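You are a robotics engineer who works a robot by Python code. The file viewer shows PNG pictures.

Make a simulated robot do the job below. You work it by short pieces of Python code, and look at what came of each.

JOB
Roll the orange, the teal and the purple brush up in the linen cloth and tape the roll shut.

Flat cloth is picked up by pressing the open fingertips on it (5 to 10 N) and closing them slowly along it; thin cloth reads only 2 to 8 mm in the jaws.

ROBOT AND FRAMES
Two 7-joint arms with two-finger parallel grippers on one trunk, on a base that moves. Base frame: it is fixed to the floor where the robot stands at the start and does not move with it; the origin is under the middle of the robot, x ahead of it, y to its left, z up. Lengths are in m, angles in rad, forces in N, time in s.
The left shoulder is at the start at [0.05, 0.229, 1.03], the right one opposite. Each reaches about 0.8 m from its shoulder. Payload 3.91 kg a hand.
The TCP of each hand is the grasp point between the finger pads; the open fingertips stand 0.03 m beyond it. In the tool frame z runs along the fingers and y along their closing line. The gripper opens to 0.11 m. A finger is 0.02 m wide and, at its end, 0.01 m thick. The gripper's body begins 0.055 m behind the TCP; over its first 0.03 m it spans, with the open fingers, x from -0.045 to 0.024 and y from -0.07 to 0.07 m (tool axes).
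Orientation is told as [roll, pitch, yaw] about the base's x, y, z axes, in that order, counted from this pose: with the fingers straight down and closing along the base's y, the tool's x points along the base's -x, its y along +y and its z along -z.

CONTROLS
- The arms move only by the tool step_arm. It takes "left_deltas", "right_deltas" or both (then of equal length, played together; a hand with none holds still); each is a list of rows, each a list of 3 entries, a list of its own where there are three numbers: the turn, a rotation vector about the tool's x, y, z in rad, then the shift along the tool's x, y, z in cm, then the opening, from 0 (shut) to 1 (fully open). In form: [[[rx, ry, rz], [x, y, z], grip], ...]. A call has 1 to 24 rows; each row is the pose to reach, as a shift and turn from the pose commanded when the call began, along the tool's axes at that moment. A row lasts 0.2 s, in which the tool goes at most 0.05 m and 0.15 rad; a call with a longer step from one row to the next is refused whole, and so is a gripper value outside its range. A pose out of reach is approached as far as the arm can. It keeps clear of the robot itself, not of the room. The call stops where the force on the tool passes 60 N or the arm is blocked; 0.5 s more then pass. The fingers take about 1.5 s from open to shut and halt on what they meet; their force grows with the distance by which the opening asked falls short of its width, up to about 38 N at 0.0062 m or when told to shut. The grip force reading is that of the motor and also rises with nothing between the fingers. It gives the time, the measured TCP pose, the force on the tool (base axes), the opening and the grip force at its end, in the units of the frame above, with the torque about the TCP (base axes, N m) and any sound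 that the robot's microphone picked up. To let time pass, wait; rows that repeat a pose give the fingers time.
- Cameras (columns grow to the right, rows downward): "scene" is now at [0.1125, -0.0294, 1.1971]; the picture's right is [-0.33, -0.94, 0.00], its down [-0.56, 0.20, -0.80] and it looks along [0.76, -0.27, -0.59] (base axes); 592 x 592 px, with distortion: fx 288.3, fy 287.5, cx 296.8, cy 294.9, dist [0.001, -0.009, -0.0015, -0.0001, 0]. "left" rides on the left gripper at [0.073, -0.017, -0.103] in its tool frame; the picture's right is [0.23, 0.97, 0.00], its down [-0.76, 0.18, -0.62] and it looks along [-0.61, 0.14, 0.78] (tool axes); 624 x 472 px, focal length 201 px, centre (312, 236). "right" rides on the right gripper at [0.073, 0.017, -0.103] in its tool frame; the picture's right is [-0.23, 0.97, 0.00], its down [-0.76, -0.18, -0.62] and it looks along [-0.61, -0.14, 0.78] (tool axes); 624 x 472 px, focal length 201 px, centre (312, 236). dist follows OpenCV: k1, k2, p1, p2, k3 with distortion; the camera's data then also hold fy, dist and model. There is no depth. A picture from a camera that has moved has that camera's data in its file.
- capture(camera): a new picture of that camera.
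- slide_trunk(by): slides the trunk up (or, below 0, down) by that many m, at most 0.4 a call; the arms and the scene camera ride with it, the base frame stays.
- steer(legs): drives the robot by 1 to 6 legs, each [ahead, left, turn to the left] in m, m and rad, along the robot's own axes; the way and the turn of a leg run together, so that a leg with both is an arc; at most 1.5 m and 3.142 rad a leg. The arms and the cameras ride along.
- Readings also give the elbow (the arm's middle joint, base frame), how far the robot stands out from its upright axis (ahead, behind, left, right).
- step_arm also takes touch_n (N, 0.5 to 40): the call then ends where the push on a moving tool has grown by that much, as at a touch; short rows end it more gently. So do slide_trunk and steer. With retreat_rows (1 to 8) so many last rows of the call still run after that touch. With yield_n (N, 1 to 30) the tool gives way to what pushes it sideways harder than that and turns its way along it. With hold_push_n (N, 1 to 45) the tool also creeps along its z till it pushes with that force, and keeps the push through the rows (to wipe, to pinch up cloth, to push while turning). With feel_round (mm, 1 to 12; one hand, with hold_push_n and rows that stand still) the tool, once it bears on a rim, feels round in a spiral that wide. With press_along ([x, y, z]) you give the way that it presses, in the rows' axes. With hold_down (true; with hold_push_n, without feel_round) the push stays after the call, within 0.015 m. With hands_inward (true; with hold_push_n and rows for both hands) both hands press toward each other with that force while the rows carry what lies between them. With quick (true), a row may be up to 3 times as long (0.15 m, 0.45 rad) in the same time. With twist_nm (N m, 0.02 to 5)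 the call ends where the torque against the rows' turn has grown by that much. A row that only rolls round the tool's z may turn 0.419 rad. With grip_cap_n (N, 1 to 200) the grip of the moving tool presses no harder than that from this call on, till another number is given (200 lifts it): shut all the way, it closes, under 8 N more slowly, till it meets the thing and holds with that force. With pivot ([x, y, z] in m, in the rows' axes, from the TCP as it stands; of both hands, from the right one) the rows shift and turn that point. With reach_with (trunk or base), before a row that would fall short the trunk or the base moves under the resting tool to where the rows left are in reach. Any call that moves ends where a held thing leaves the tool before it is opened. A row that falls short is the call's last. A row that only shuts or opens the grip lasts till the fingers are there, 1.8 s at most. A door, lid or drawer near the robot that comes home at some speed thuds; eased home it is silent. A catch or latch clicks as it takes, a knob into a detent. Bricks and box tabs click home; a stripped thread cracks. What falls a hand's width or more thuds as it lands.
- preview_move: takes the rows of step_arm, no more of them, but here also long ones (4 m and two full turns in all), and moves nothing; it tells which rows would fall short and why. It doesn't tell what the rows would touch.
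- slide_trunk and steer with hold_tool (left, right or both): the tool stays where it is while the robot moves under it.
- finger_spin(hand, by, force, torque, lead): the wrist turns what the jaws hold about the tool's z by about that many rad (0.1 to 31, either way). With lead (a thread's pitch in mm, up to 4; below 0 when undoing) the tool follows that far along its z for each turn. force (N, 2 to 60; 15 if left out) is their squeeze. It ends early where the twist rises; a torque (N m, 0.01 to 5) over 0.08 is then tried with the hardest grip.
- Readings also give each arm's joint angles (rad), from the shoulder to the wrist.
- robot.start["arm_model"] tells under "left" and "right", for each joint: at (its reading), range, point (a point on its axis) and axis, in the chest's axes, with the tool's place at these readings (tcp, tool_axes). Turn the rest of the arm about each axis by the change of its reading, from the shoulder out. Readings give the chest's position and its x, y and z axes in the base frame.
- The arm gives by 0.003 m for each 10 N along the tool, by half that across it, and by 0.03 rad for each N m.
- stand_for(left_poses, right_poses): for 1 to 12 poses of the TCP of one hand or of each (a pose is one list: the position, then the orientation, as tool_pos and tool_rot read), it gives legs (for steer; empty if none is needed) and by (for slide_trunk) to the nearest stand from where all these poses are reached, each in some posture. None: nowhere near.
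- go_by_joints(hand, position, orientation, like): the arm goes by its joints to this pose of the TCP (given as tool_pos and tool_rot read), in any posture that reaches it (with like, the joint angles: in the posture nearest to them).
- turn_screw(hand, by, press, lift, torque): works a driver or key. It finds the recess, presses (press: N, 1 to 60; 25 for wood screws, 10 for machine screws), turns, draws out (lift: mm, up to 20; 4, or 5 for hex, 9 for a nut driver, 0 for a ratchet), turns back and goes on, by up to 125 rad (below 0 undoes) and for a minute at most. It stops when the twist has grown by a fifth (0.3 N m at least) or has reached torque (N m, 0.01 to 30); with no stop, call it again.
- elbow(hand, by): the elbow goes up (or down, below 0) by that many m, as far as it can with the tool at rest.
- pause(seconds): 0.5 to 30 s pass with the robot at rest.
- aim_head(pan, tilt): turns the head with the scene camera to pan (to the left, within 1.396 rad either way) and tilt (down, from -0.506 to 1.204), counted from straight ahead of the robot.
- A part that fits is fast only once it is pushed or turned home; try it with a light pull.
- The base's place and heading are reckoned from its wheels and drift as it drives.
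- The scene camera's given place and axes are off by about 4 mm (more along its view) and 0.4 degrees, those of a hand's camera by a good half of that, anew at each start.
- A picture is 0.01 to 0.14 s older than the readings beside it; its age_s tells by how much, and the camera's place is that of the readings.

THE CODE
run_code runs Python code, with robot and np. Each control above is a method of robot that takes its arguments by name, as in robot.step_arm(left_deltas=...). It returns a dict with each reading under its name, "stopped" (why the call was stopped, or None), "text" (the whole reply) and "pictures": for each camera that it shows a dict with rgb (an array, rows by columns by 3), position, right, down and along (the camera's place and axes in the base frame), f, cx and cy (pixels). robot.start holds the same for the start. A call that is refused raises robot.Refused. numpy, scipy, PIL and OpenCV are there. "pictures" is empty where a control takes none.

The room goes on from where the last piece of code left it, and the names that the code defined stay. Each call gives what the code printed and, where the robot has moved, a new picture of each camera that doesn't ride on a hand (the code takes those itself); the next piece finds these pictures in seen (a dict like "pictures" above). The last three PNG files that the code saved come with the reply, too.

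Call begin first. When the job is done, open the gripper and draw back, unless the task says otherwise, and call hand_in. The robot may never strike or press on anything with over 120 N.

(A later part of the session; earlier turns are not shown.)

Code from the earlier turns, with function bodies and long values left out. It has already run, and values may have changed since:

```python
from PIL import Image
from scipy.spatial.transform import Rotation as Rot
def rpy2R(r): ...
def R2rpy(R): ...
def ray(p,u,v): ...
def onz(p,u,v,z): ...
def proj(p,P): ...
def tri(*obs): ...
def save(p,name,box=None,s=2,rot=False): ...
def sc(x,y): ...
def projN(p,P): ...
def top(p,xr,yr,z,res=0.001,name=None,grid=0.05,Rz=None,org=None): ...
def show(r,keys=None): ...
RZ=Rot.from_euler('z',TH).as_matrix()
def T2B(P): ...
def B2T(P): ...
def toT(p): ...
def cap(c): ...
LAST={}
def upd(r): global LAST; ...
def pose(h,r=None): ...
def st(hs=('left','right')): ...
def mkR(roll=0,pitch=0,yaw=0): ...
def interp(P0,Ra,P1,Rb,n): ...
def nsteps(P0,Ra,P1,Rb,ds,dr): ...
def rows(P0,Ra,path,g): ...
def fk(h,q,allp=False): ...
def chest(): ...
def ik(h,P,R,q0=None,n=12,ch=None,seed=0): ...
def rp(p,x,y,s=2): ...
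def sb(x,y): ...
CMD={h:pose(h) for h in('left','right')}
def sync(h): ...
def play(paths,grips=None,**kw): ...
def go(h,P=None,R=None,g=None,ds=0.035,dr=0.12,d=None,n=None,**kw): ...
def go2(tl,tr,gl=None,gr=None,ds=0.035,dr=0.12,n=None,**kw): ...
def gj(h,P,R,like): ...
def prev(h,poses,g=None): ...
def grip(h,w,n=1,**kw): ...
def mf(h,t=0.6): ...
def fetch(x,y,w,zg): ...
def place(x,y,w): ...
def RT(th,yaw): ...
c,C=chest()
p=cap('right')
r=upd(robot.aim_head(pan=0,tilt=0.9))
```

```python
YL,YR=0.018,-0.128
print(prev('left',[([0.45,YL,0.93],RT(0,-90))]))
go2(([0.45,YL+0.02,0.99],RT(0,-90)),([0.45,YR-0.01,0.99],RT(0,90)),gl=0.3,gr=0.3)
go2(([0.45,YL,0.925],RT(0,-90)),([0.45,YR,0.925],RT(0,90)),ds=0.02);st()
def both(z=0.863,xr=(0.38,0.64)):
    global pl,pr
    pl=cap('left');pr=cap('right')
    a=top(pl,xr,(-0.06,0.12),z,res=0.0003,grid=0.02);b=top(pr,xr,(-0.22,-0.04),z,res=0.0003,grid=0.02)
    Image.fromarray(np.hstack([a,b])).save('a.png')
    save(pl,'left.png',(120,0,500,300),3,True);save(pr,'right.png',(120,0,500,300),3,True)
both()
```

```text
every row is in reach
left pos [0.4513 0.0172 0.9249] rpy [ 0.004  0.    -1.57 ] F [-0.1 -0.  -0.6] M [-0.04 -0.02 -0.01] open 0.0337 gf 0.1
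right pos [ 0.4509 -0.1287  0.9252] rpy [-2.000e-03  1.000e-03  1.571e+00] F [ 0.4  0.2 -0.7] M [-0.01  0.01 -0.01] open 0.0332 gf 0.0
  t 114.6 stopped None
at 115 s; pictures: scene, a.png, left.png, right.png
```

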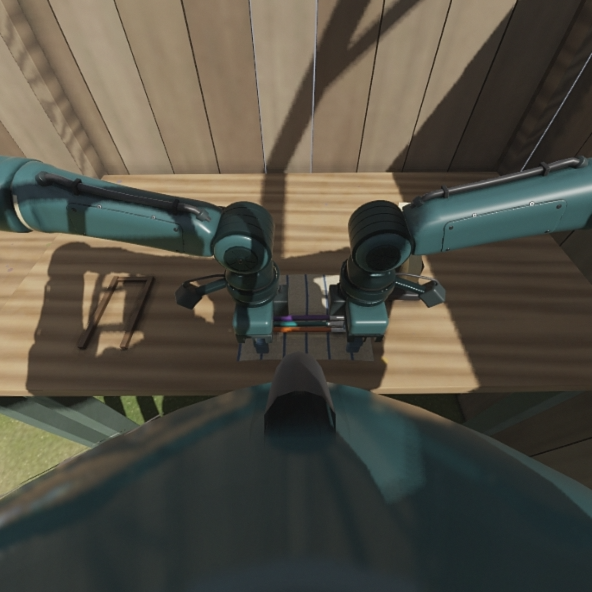

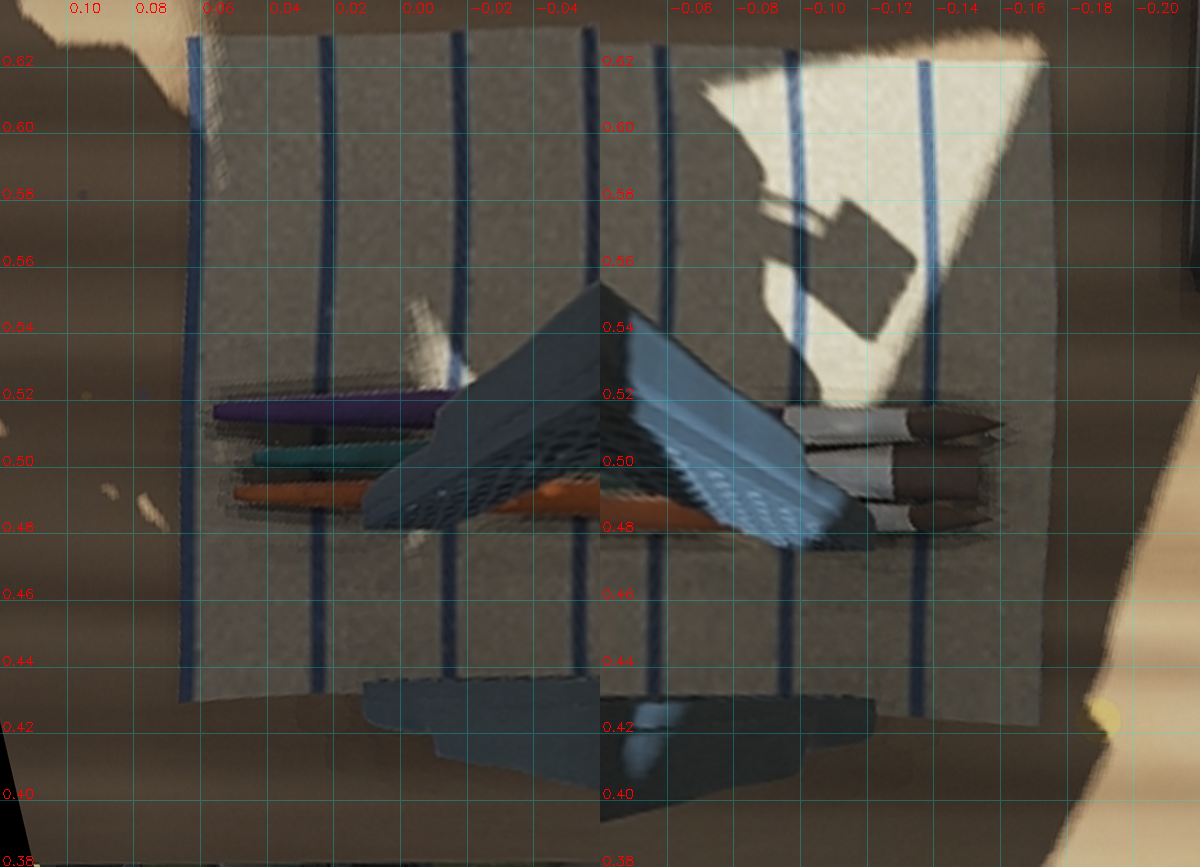

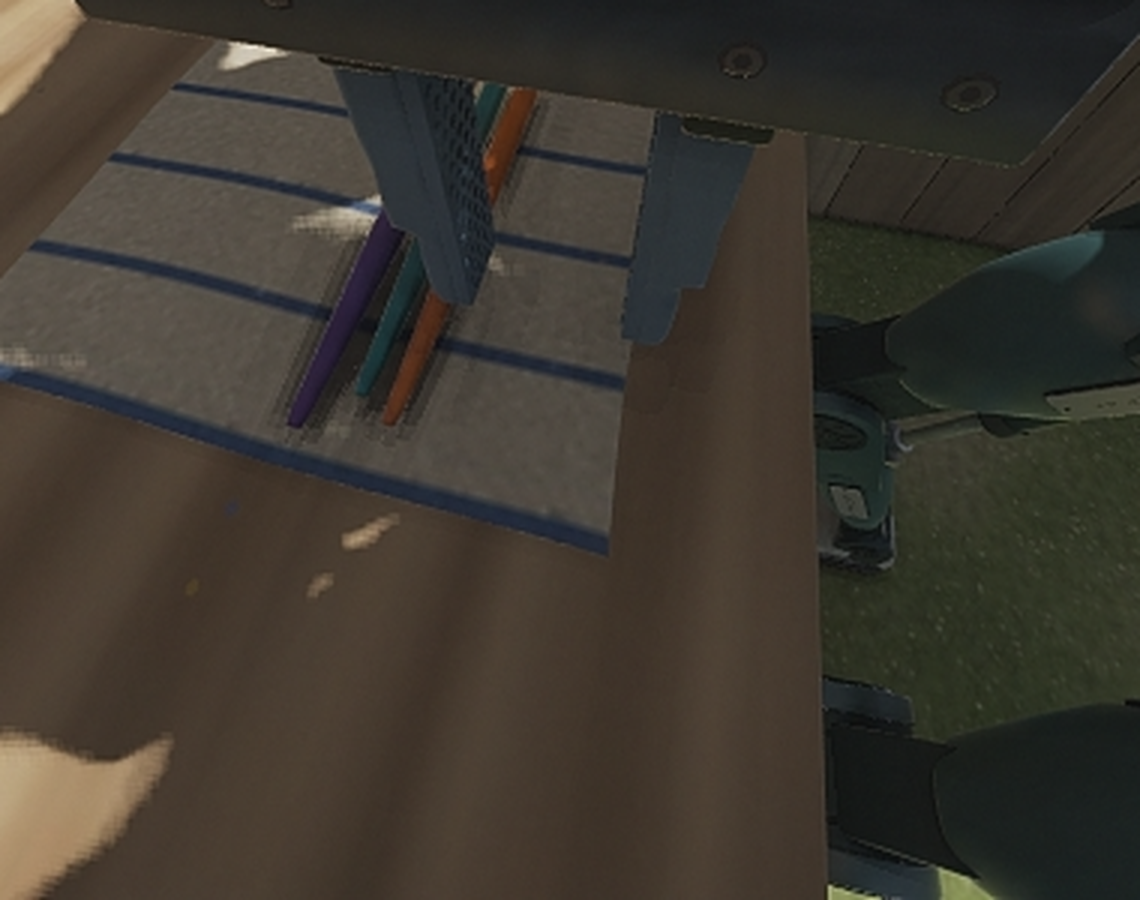

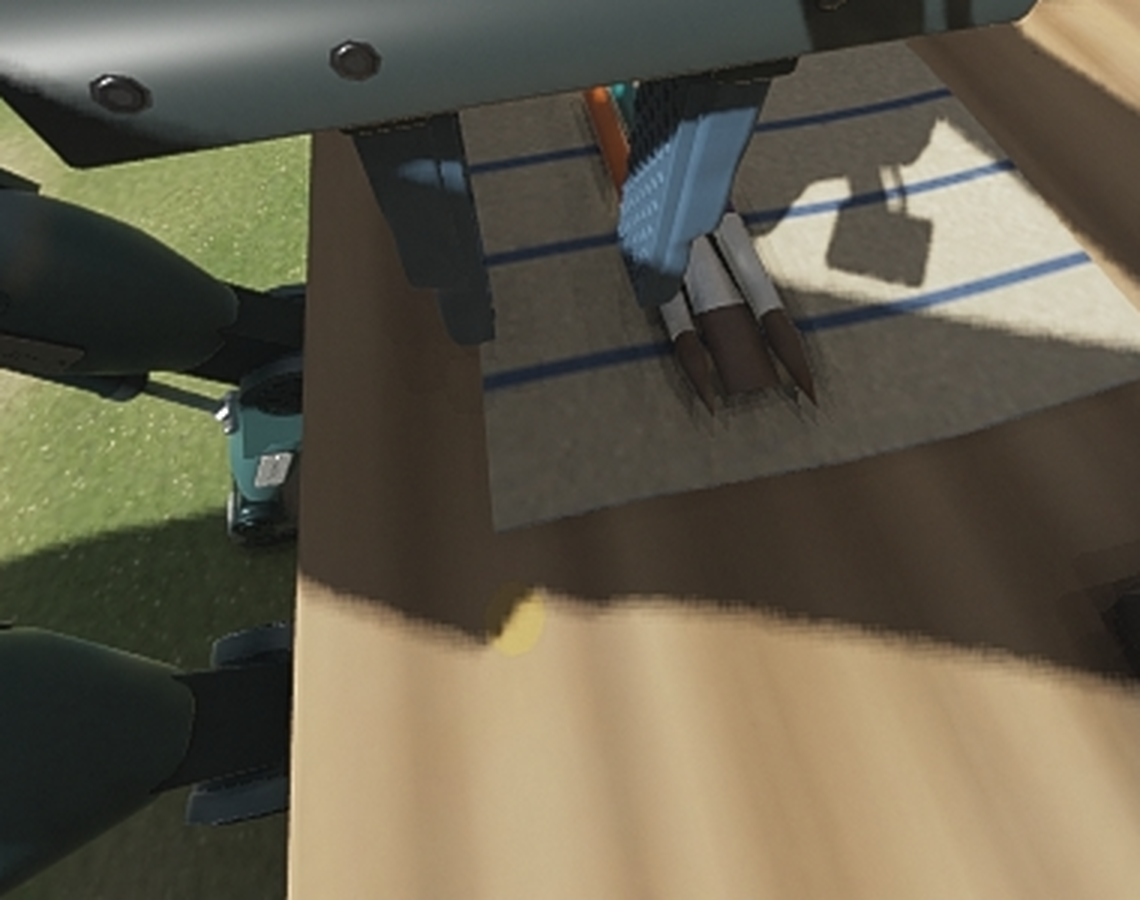

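```python
_cap=cap
def cap(c):
    p=_cap(c)
    if c!='scene':
        p['position']=p['position']-pose(c)[1][:,1]*{'left':0.002,'right':0.003}[c]
    return p
go2(([0.4495,YL,0.902],RT(0,-90)),([0.449,YR,0.902],RT(0,90)),gl=0.028/0.11,gr=0.028/0.11,ds=0.008)
go2(([0.4495,YL,0.894],RT(0,-90)),([0.449,YR,0.894],RT(0,90)),ds=0.003);st()
r=play({h:[CMD[h]]*6 for h in CMD},hold_push_n=6);st()
print(r['text'][-400:])
both()
```

```text
left pos [0.4492 0.0162 0.8954] rpy [ 0.004  0.    -1.57 ] F [-0.5 -0.4 -0.5] M [ 0.02 -0.01  0.  ] open 0.0277 gf 0.0
right pos [ 0.4494 -0.1288  0.8938] rpy [-2.000e-03  1.000e-03  1.571e+00] F [-0.1 -0.2  0. ] M [ 0.03  0.04 -0.04] open 0.0284 gf 0.0
  t 116.6 stopped None
left pos [0.4494 0.0172 0.8907] rpy [ 0.002  0.    -1.57 ] F [ 0.4 -0.5  5.1] M [0.   0.04 0.  ] open 0.0279 gf 0.0
right pos [ 0.4499 -0.1294  0.8915] rpy [0.000e+00 1.000e-03 1.571e+00] F [-0.2 -1.1  5.8] M [-0.03  0.09 -0.01] open 0.0284 gf 0.0
  t 118.0 stopped None
n about the tool's z of: [2.967, -2.967]
right joints allow a turn about the tool's z of: [3.142, -2.967]
trunk travel left (down, up): [-0.401, 0.102]
robot x, y, heading: [0.2646, -0.1856, -0.201]
stands out: [0.407, 0.295, 0.406, 0.438]
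chest position: [0.2658, -0.1871, 1.1815]
chest axes: [[0.9806, -0.1959, 0.0006], [0.1959, 0.9806, 0.0], [-0.0006, 0.0001, 1.0]]
head pan, tilt: [-0.002, 0.901]
at 118 s; pictures: scene, a.png, left.png, right.png
```

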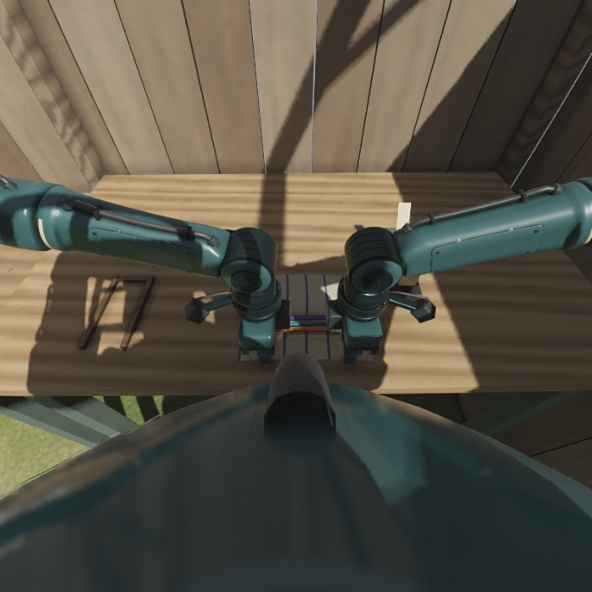

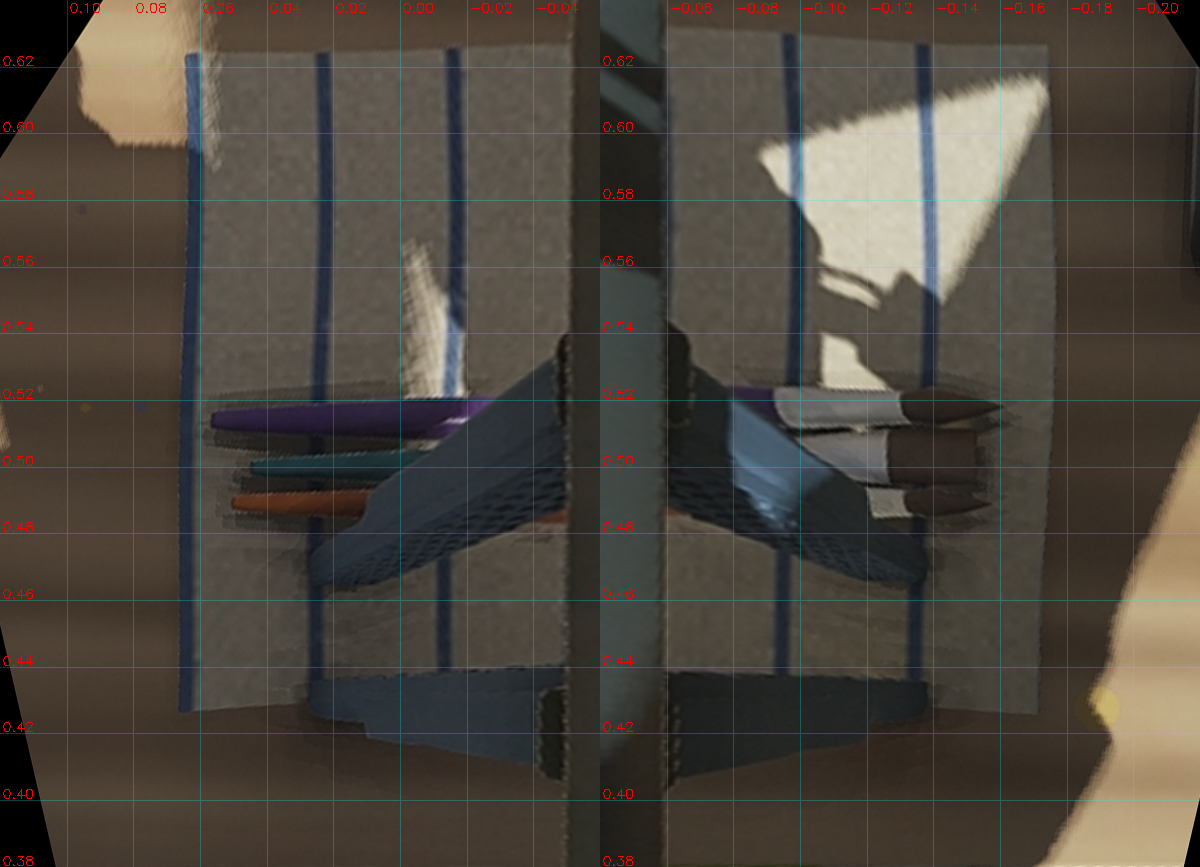

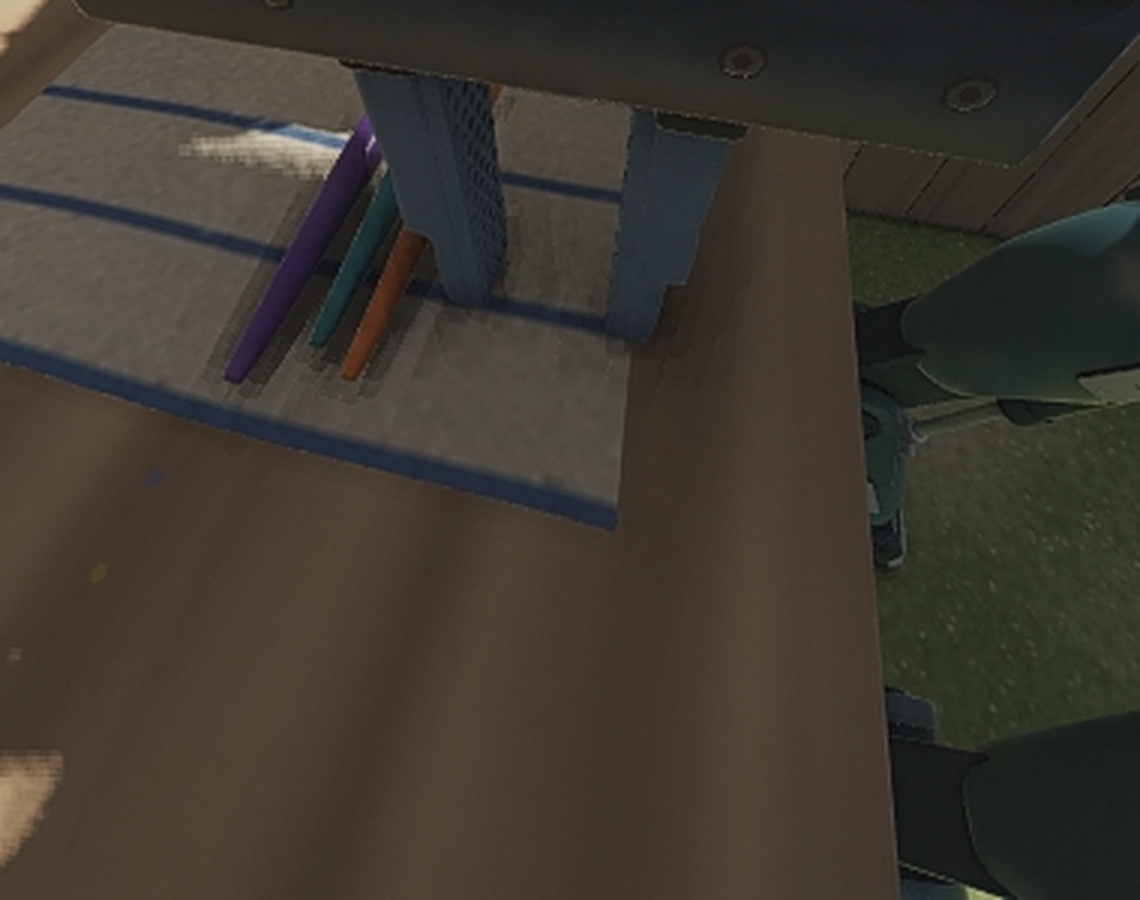

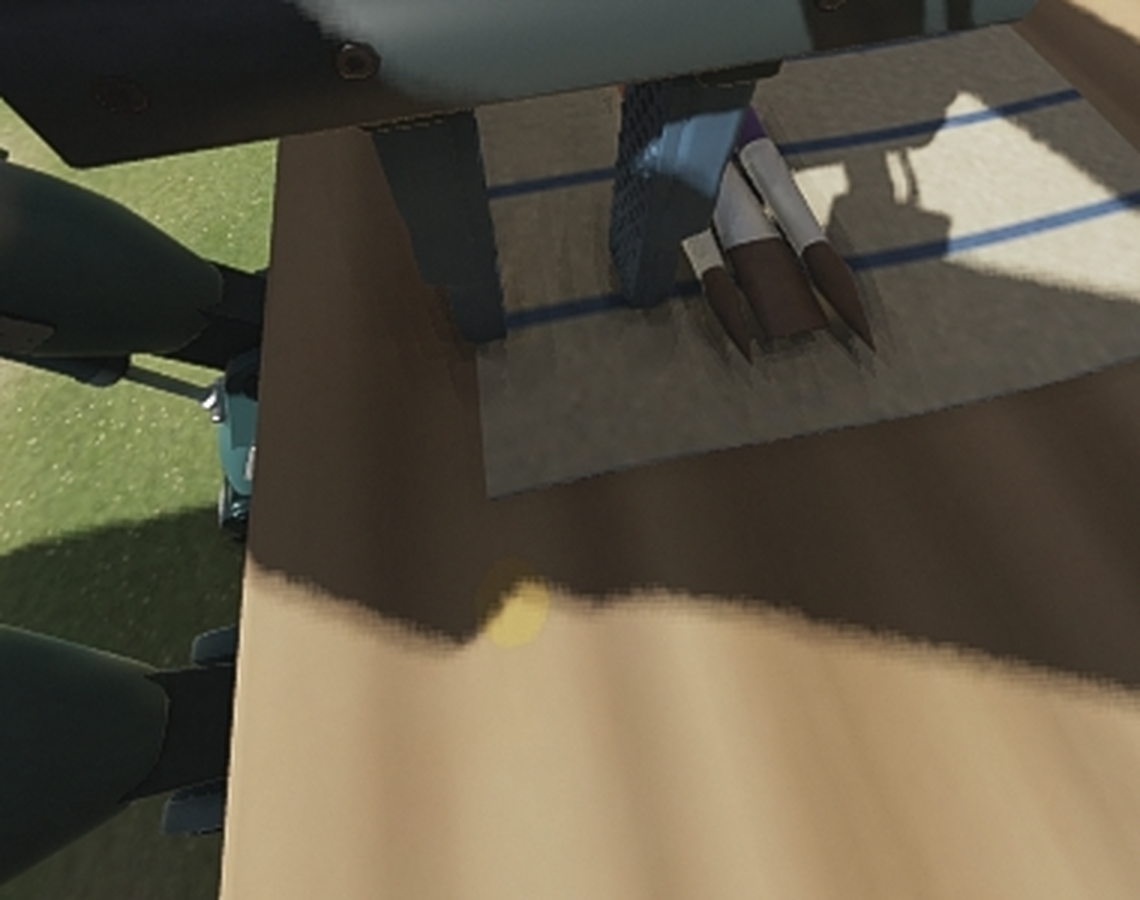

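```python
def syncF(h):
    P,R=pose(h);F=RZ.T@np.array(LAST[h+'_force']);z=R[:,2]
    CMD[h]=(P-0.0003*z*(F@z)-0.00015*(F-z*(F@z)),R)
gs=list(np.linspace(0.028,0,14)[1:]/0.11)+[0]*4
r=play({h:[CMD[h]]*len(gs) for h in CMD},{h:gs for h in CMD},hold_push_n=6,grip_cap_n=20);st()
for h in CMD: syncF(h)
both()
```

```text
left pos [0.449  0.017  0.8907] rpy [ 0.006 -0.003 -1.57 ] F [-0.   1.7  5.9] M [ 0.01  0.04 -0.04] open 0.0063 gf 20.0
right pos [ 0.4486 -0.127   0.8902] rpy [-4.000e-03 -1.000e-03  1.573e+00] F [-0.5  0.7  4.8] M [ 0.03  0.03 -0.01] open 0.0018 gf 19.1
  t 129.2 stopped None
at 129 s; pictures: scene, a.png, left.png, right.png
```

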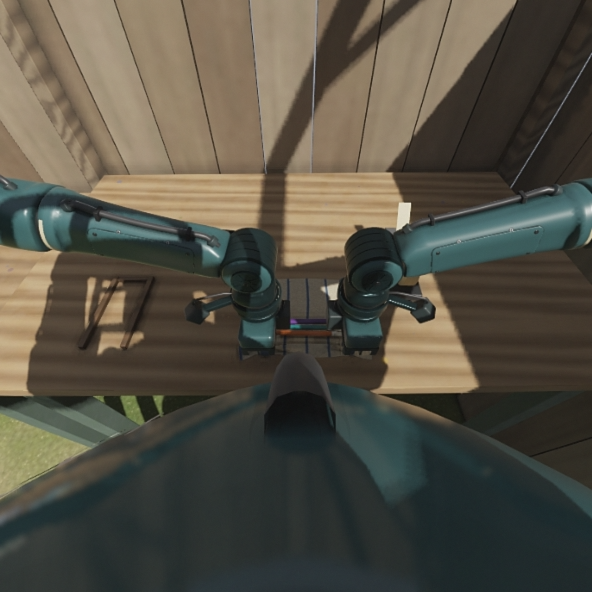

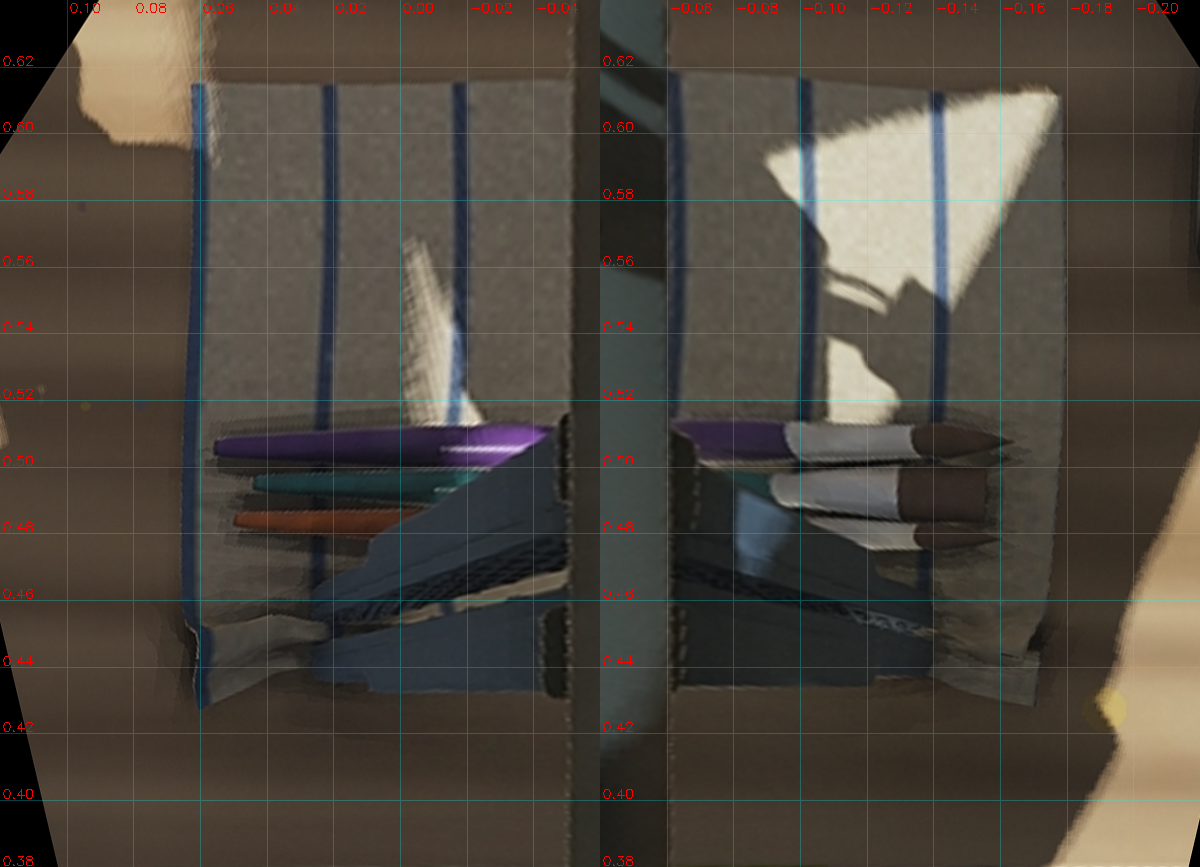

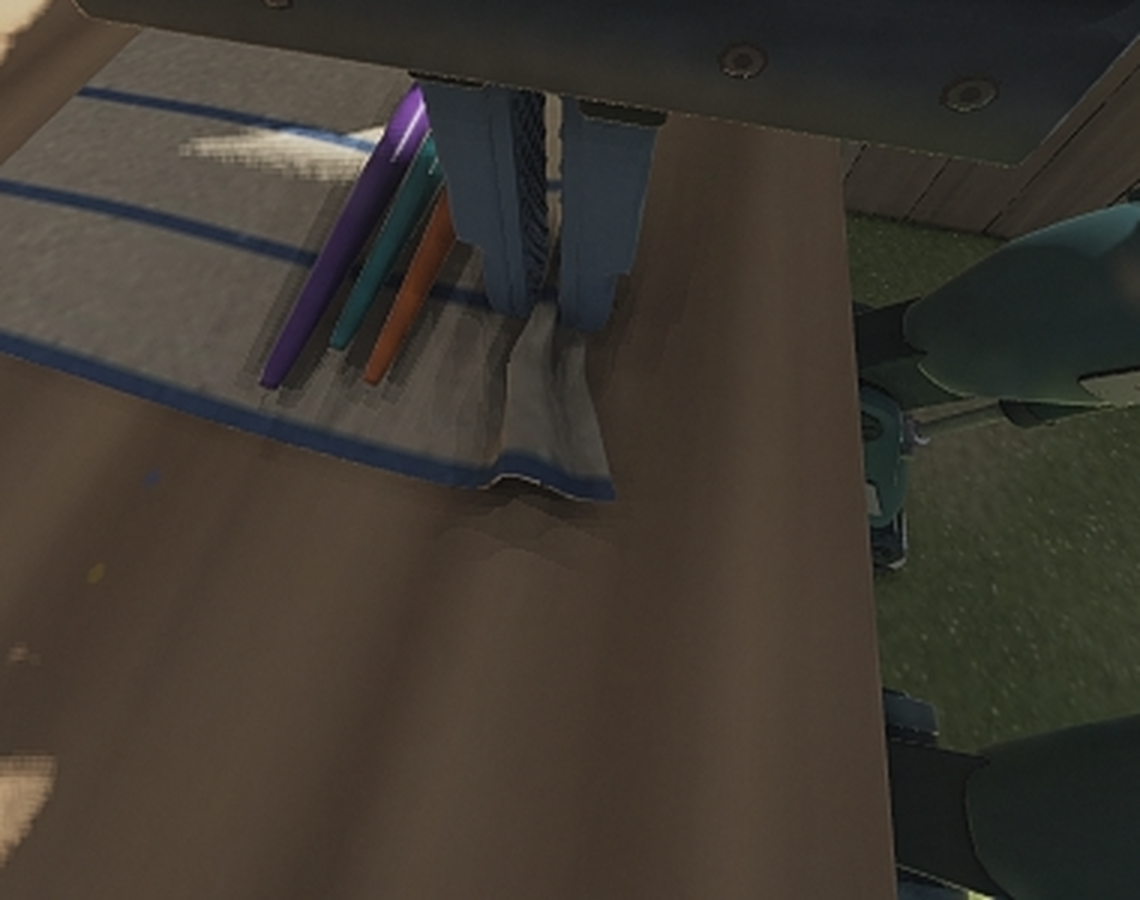

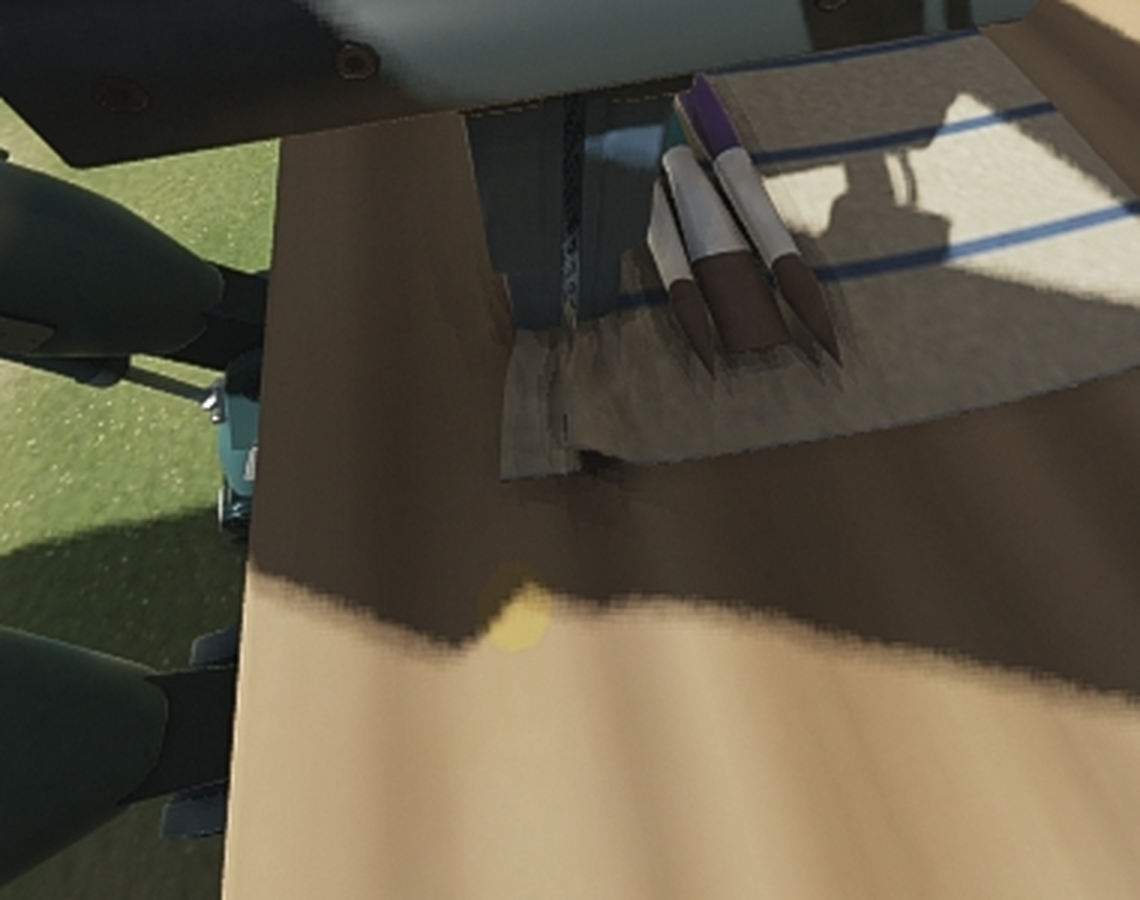

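```python
YAW={'left':-90,'right':90};YY={'left':YL-0.001,'right':YR}
def tp(h,x,z,th,dep=0.0,y=None):
    # pose with the point 'dep' behind the fingertips at (x,z)
    R=RT(th,YAW[h]);return np.array([x,YY[h] if y is None else y,z])-(0.03-dep)*R[:,2],R
def tip(h,dep=0.0):
    P,R=pose(h);return (P+(0.03-dep)*R[:,2]).round(4)
def path2(pts,hs=('left','right'),dep=0.0,ds=0.004,dr=0.05,g=None,dx={},**kw):
    paths={h:[] for h in hs};cur={h:CMD[h] for h in hs}
    for (x,z,th) in pts:
        T={h:tp(h,x+dx.get(h,0),z,th,dep) for h in hs}
        o=np.array([0,0,0.03-dep])
        n=max(nsteps(cur[h][0]+cur[h][1]@o,cur[h][1],T[h][0]+T[h][1]@o,T[h][1],ds,dr) for h in hs)
        for h in hs:
            seg=interp(cur[h][0]+cur[h][1]@o,cur[h][1],T[h][0]+T[h][1]@o,T[h][1],n)
            paths[h]+=[(P-R@o,R) for P,R in seg];cur[h]=T[h]
    return play(paths,{h:g for h in hs},**kw)
def look(z=0.87,xr=(0.38,0.64)):
    both(z,xr);print('tips',tip('left'),tip('right'),'open',LAST['left_opening'],LAST['right_opening'],'F',(RZ.T@LAST['left_force']).round(1),(RZ.T@LAST['right_force']).round(1))
path2([(0.4495,0.868,0),(0.453,0.877,4),(0.462,0.885,10)],ds=0.003)
look()
```

```text
tips [0.4635 0.017  0.8842] [ 0.4633 -0.1295  0.8843] open 0.0063 0.0018 F [ 0.4 -0.8  0.1] [-0.1  0.7  0.5]
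at 132 s; pictures: scene, a.png, left.png, right.png
```

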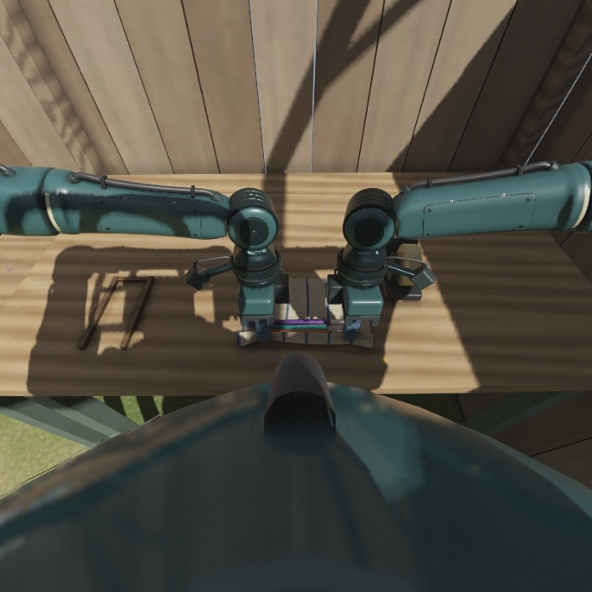

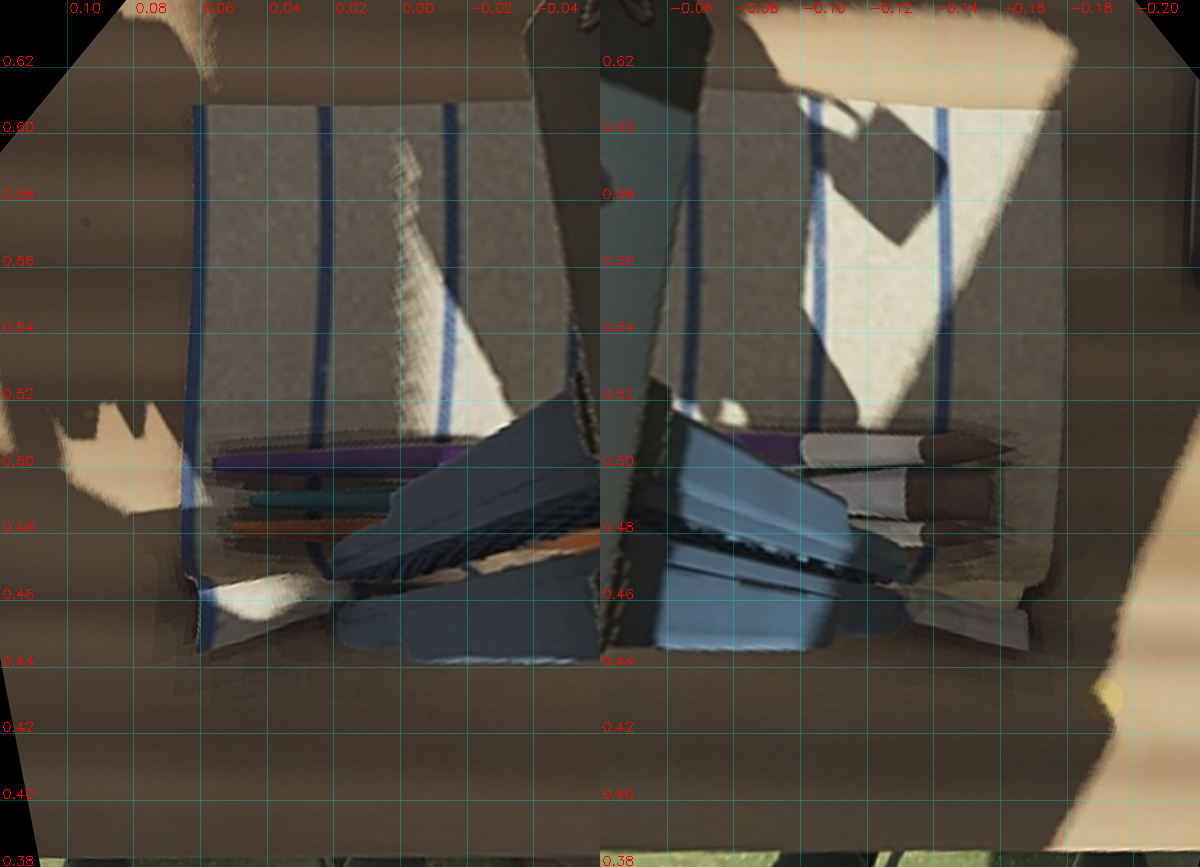

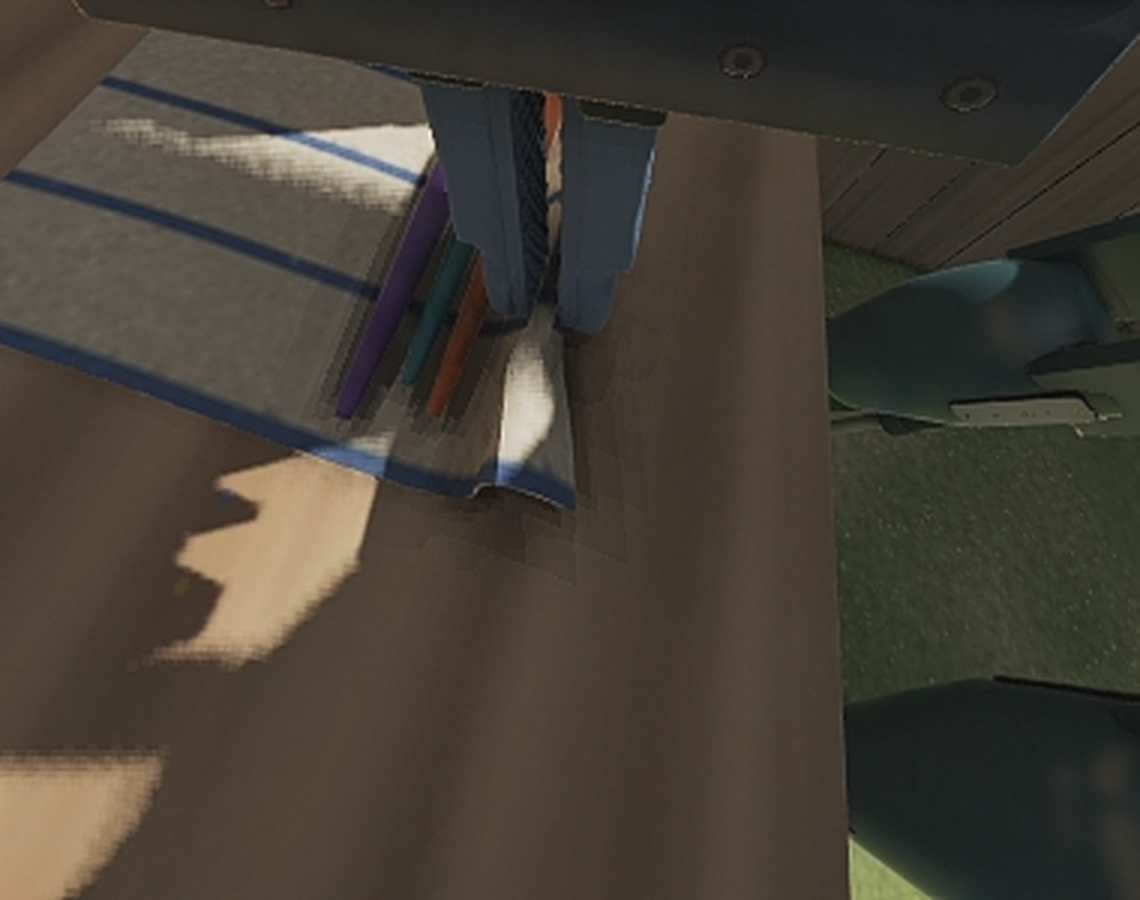

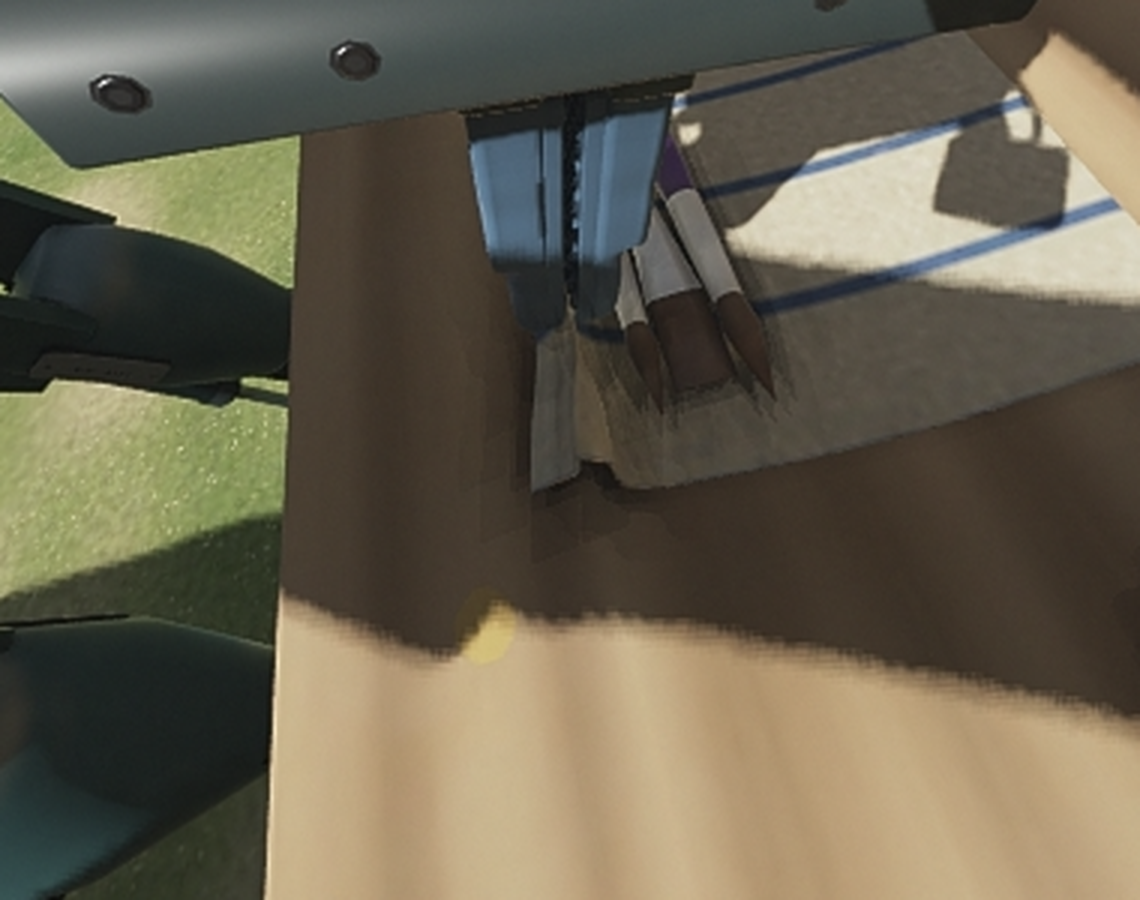

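```python
path2([(0.474,0.889,22),(0.488,0.889,35),(0.498,0.886,45)],ds=0.003)
look()
```

```text
tips [0.497  0.0159 0.886 ] [ 0.4976 -0.1292  0.8861] open 0.0061 0.0018 F [ 0.4 -0.1 -0.1] [-0.6  0.6  0.6]
at 136 s; pictures: scene, a.png, left.png, right.png
```

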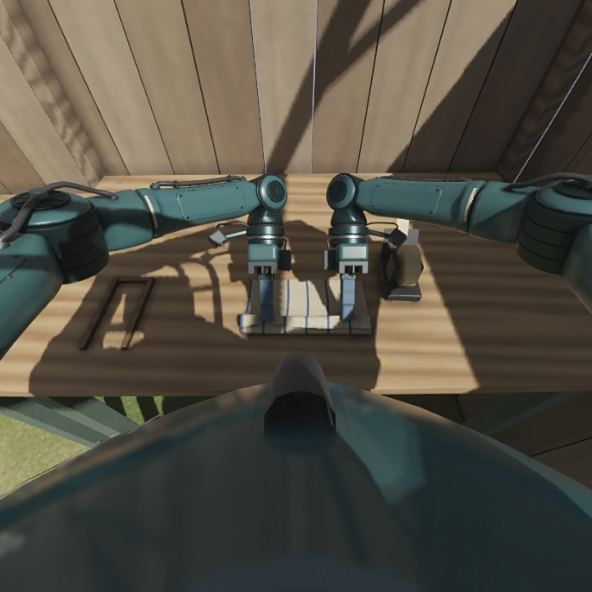

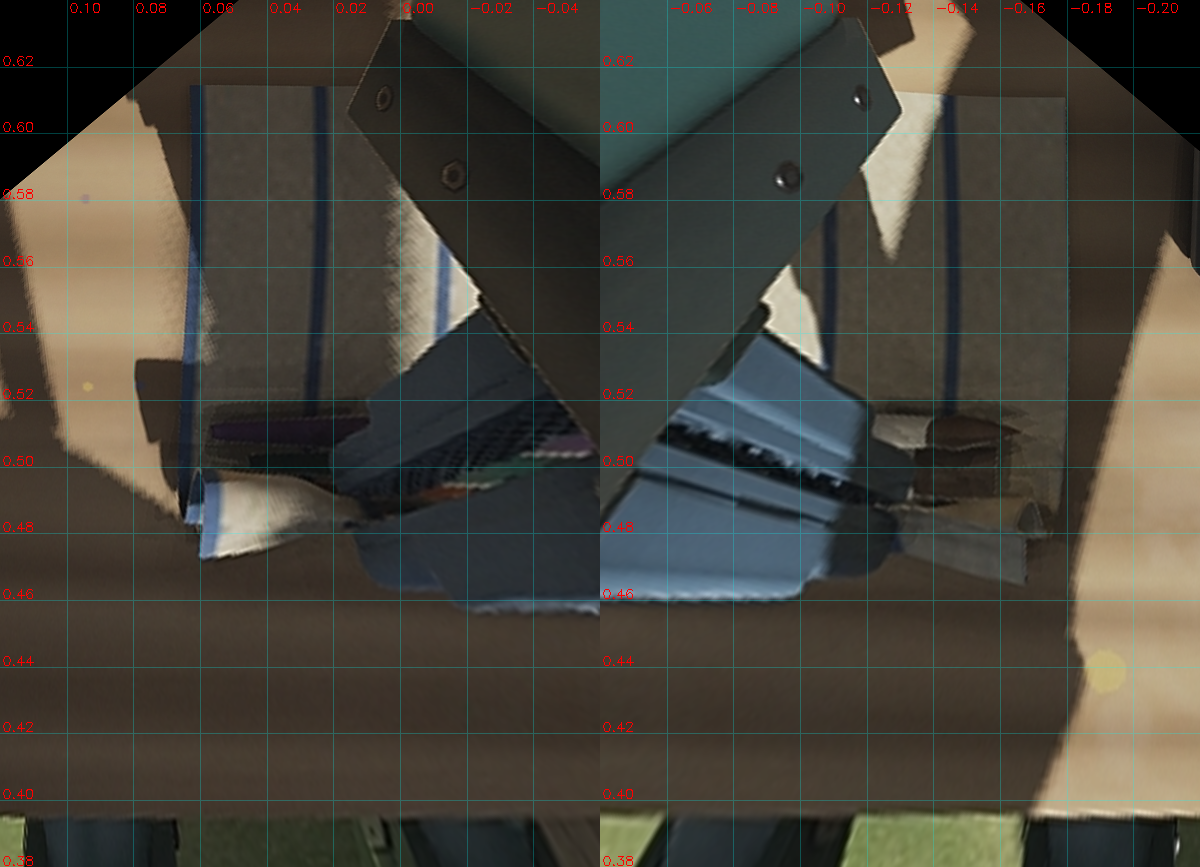

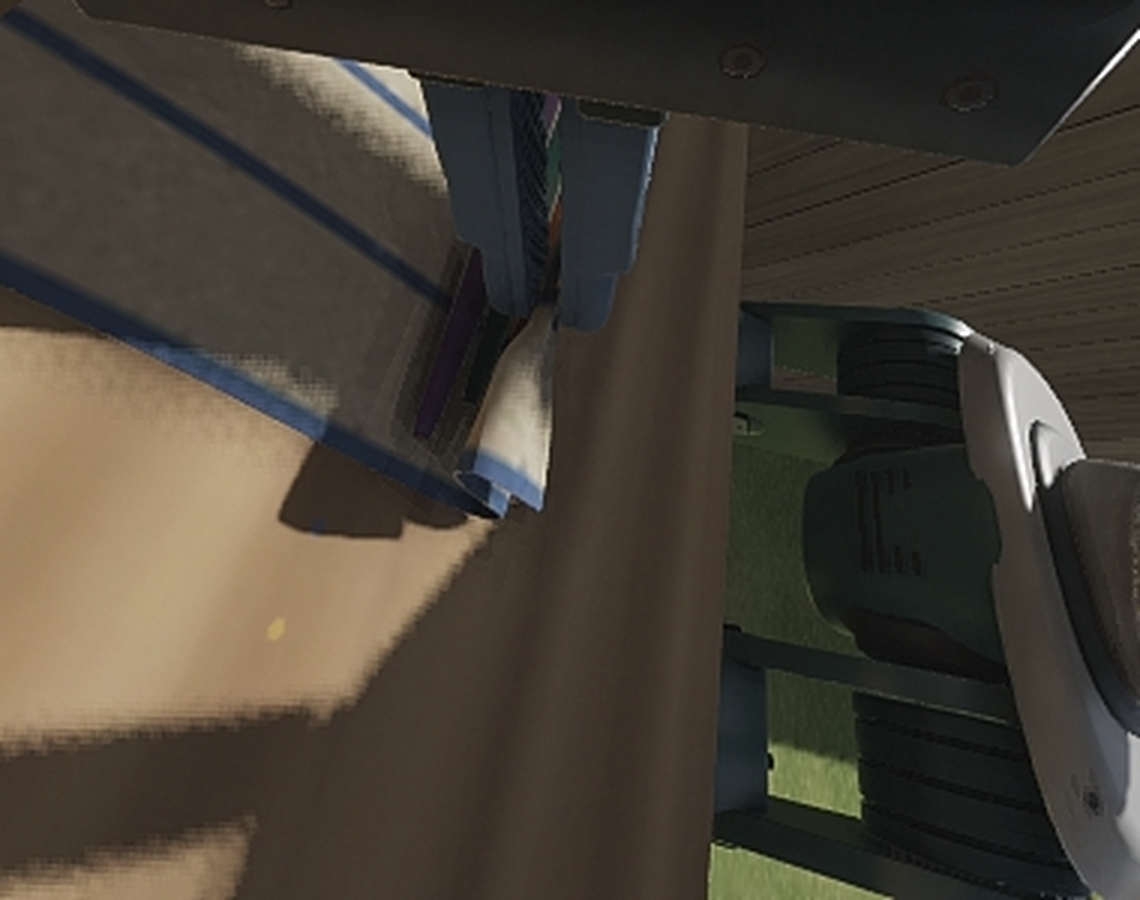

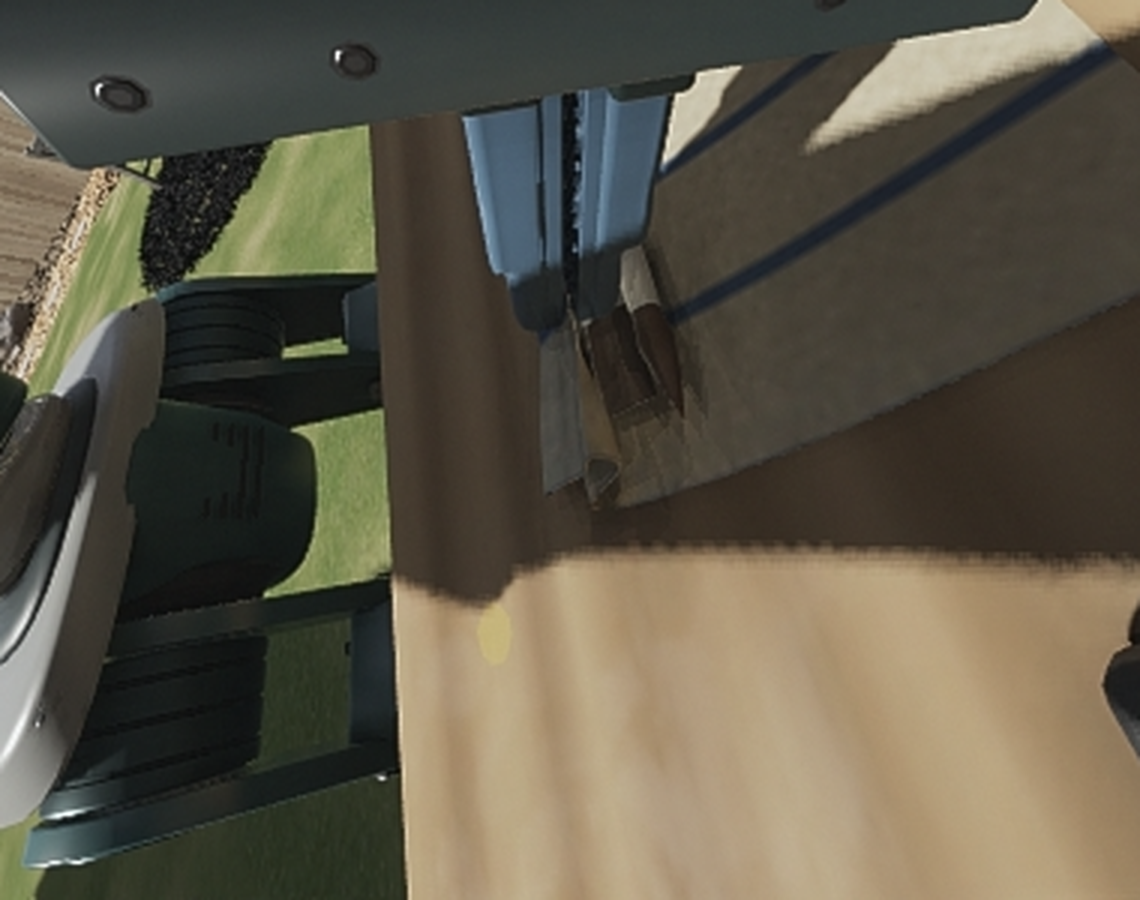

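```python
path2([(0.508,0.885,45),(0.518,0.883,45)],ds=0.002)
look()
save(cap('scene'),'a.png',(215,255,415,355),7)
```

```text
tips [0.5189 0.017  0.8817] [ 0.5174 -0.1293  0.8831] open 0.0061 0.0018 F [ 0.2 -0.7 -0.2] [-0.6  1.3 -0.6]
at 141 s; pictures: scene, left.png, right.png, a.png
```

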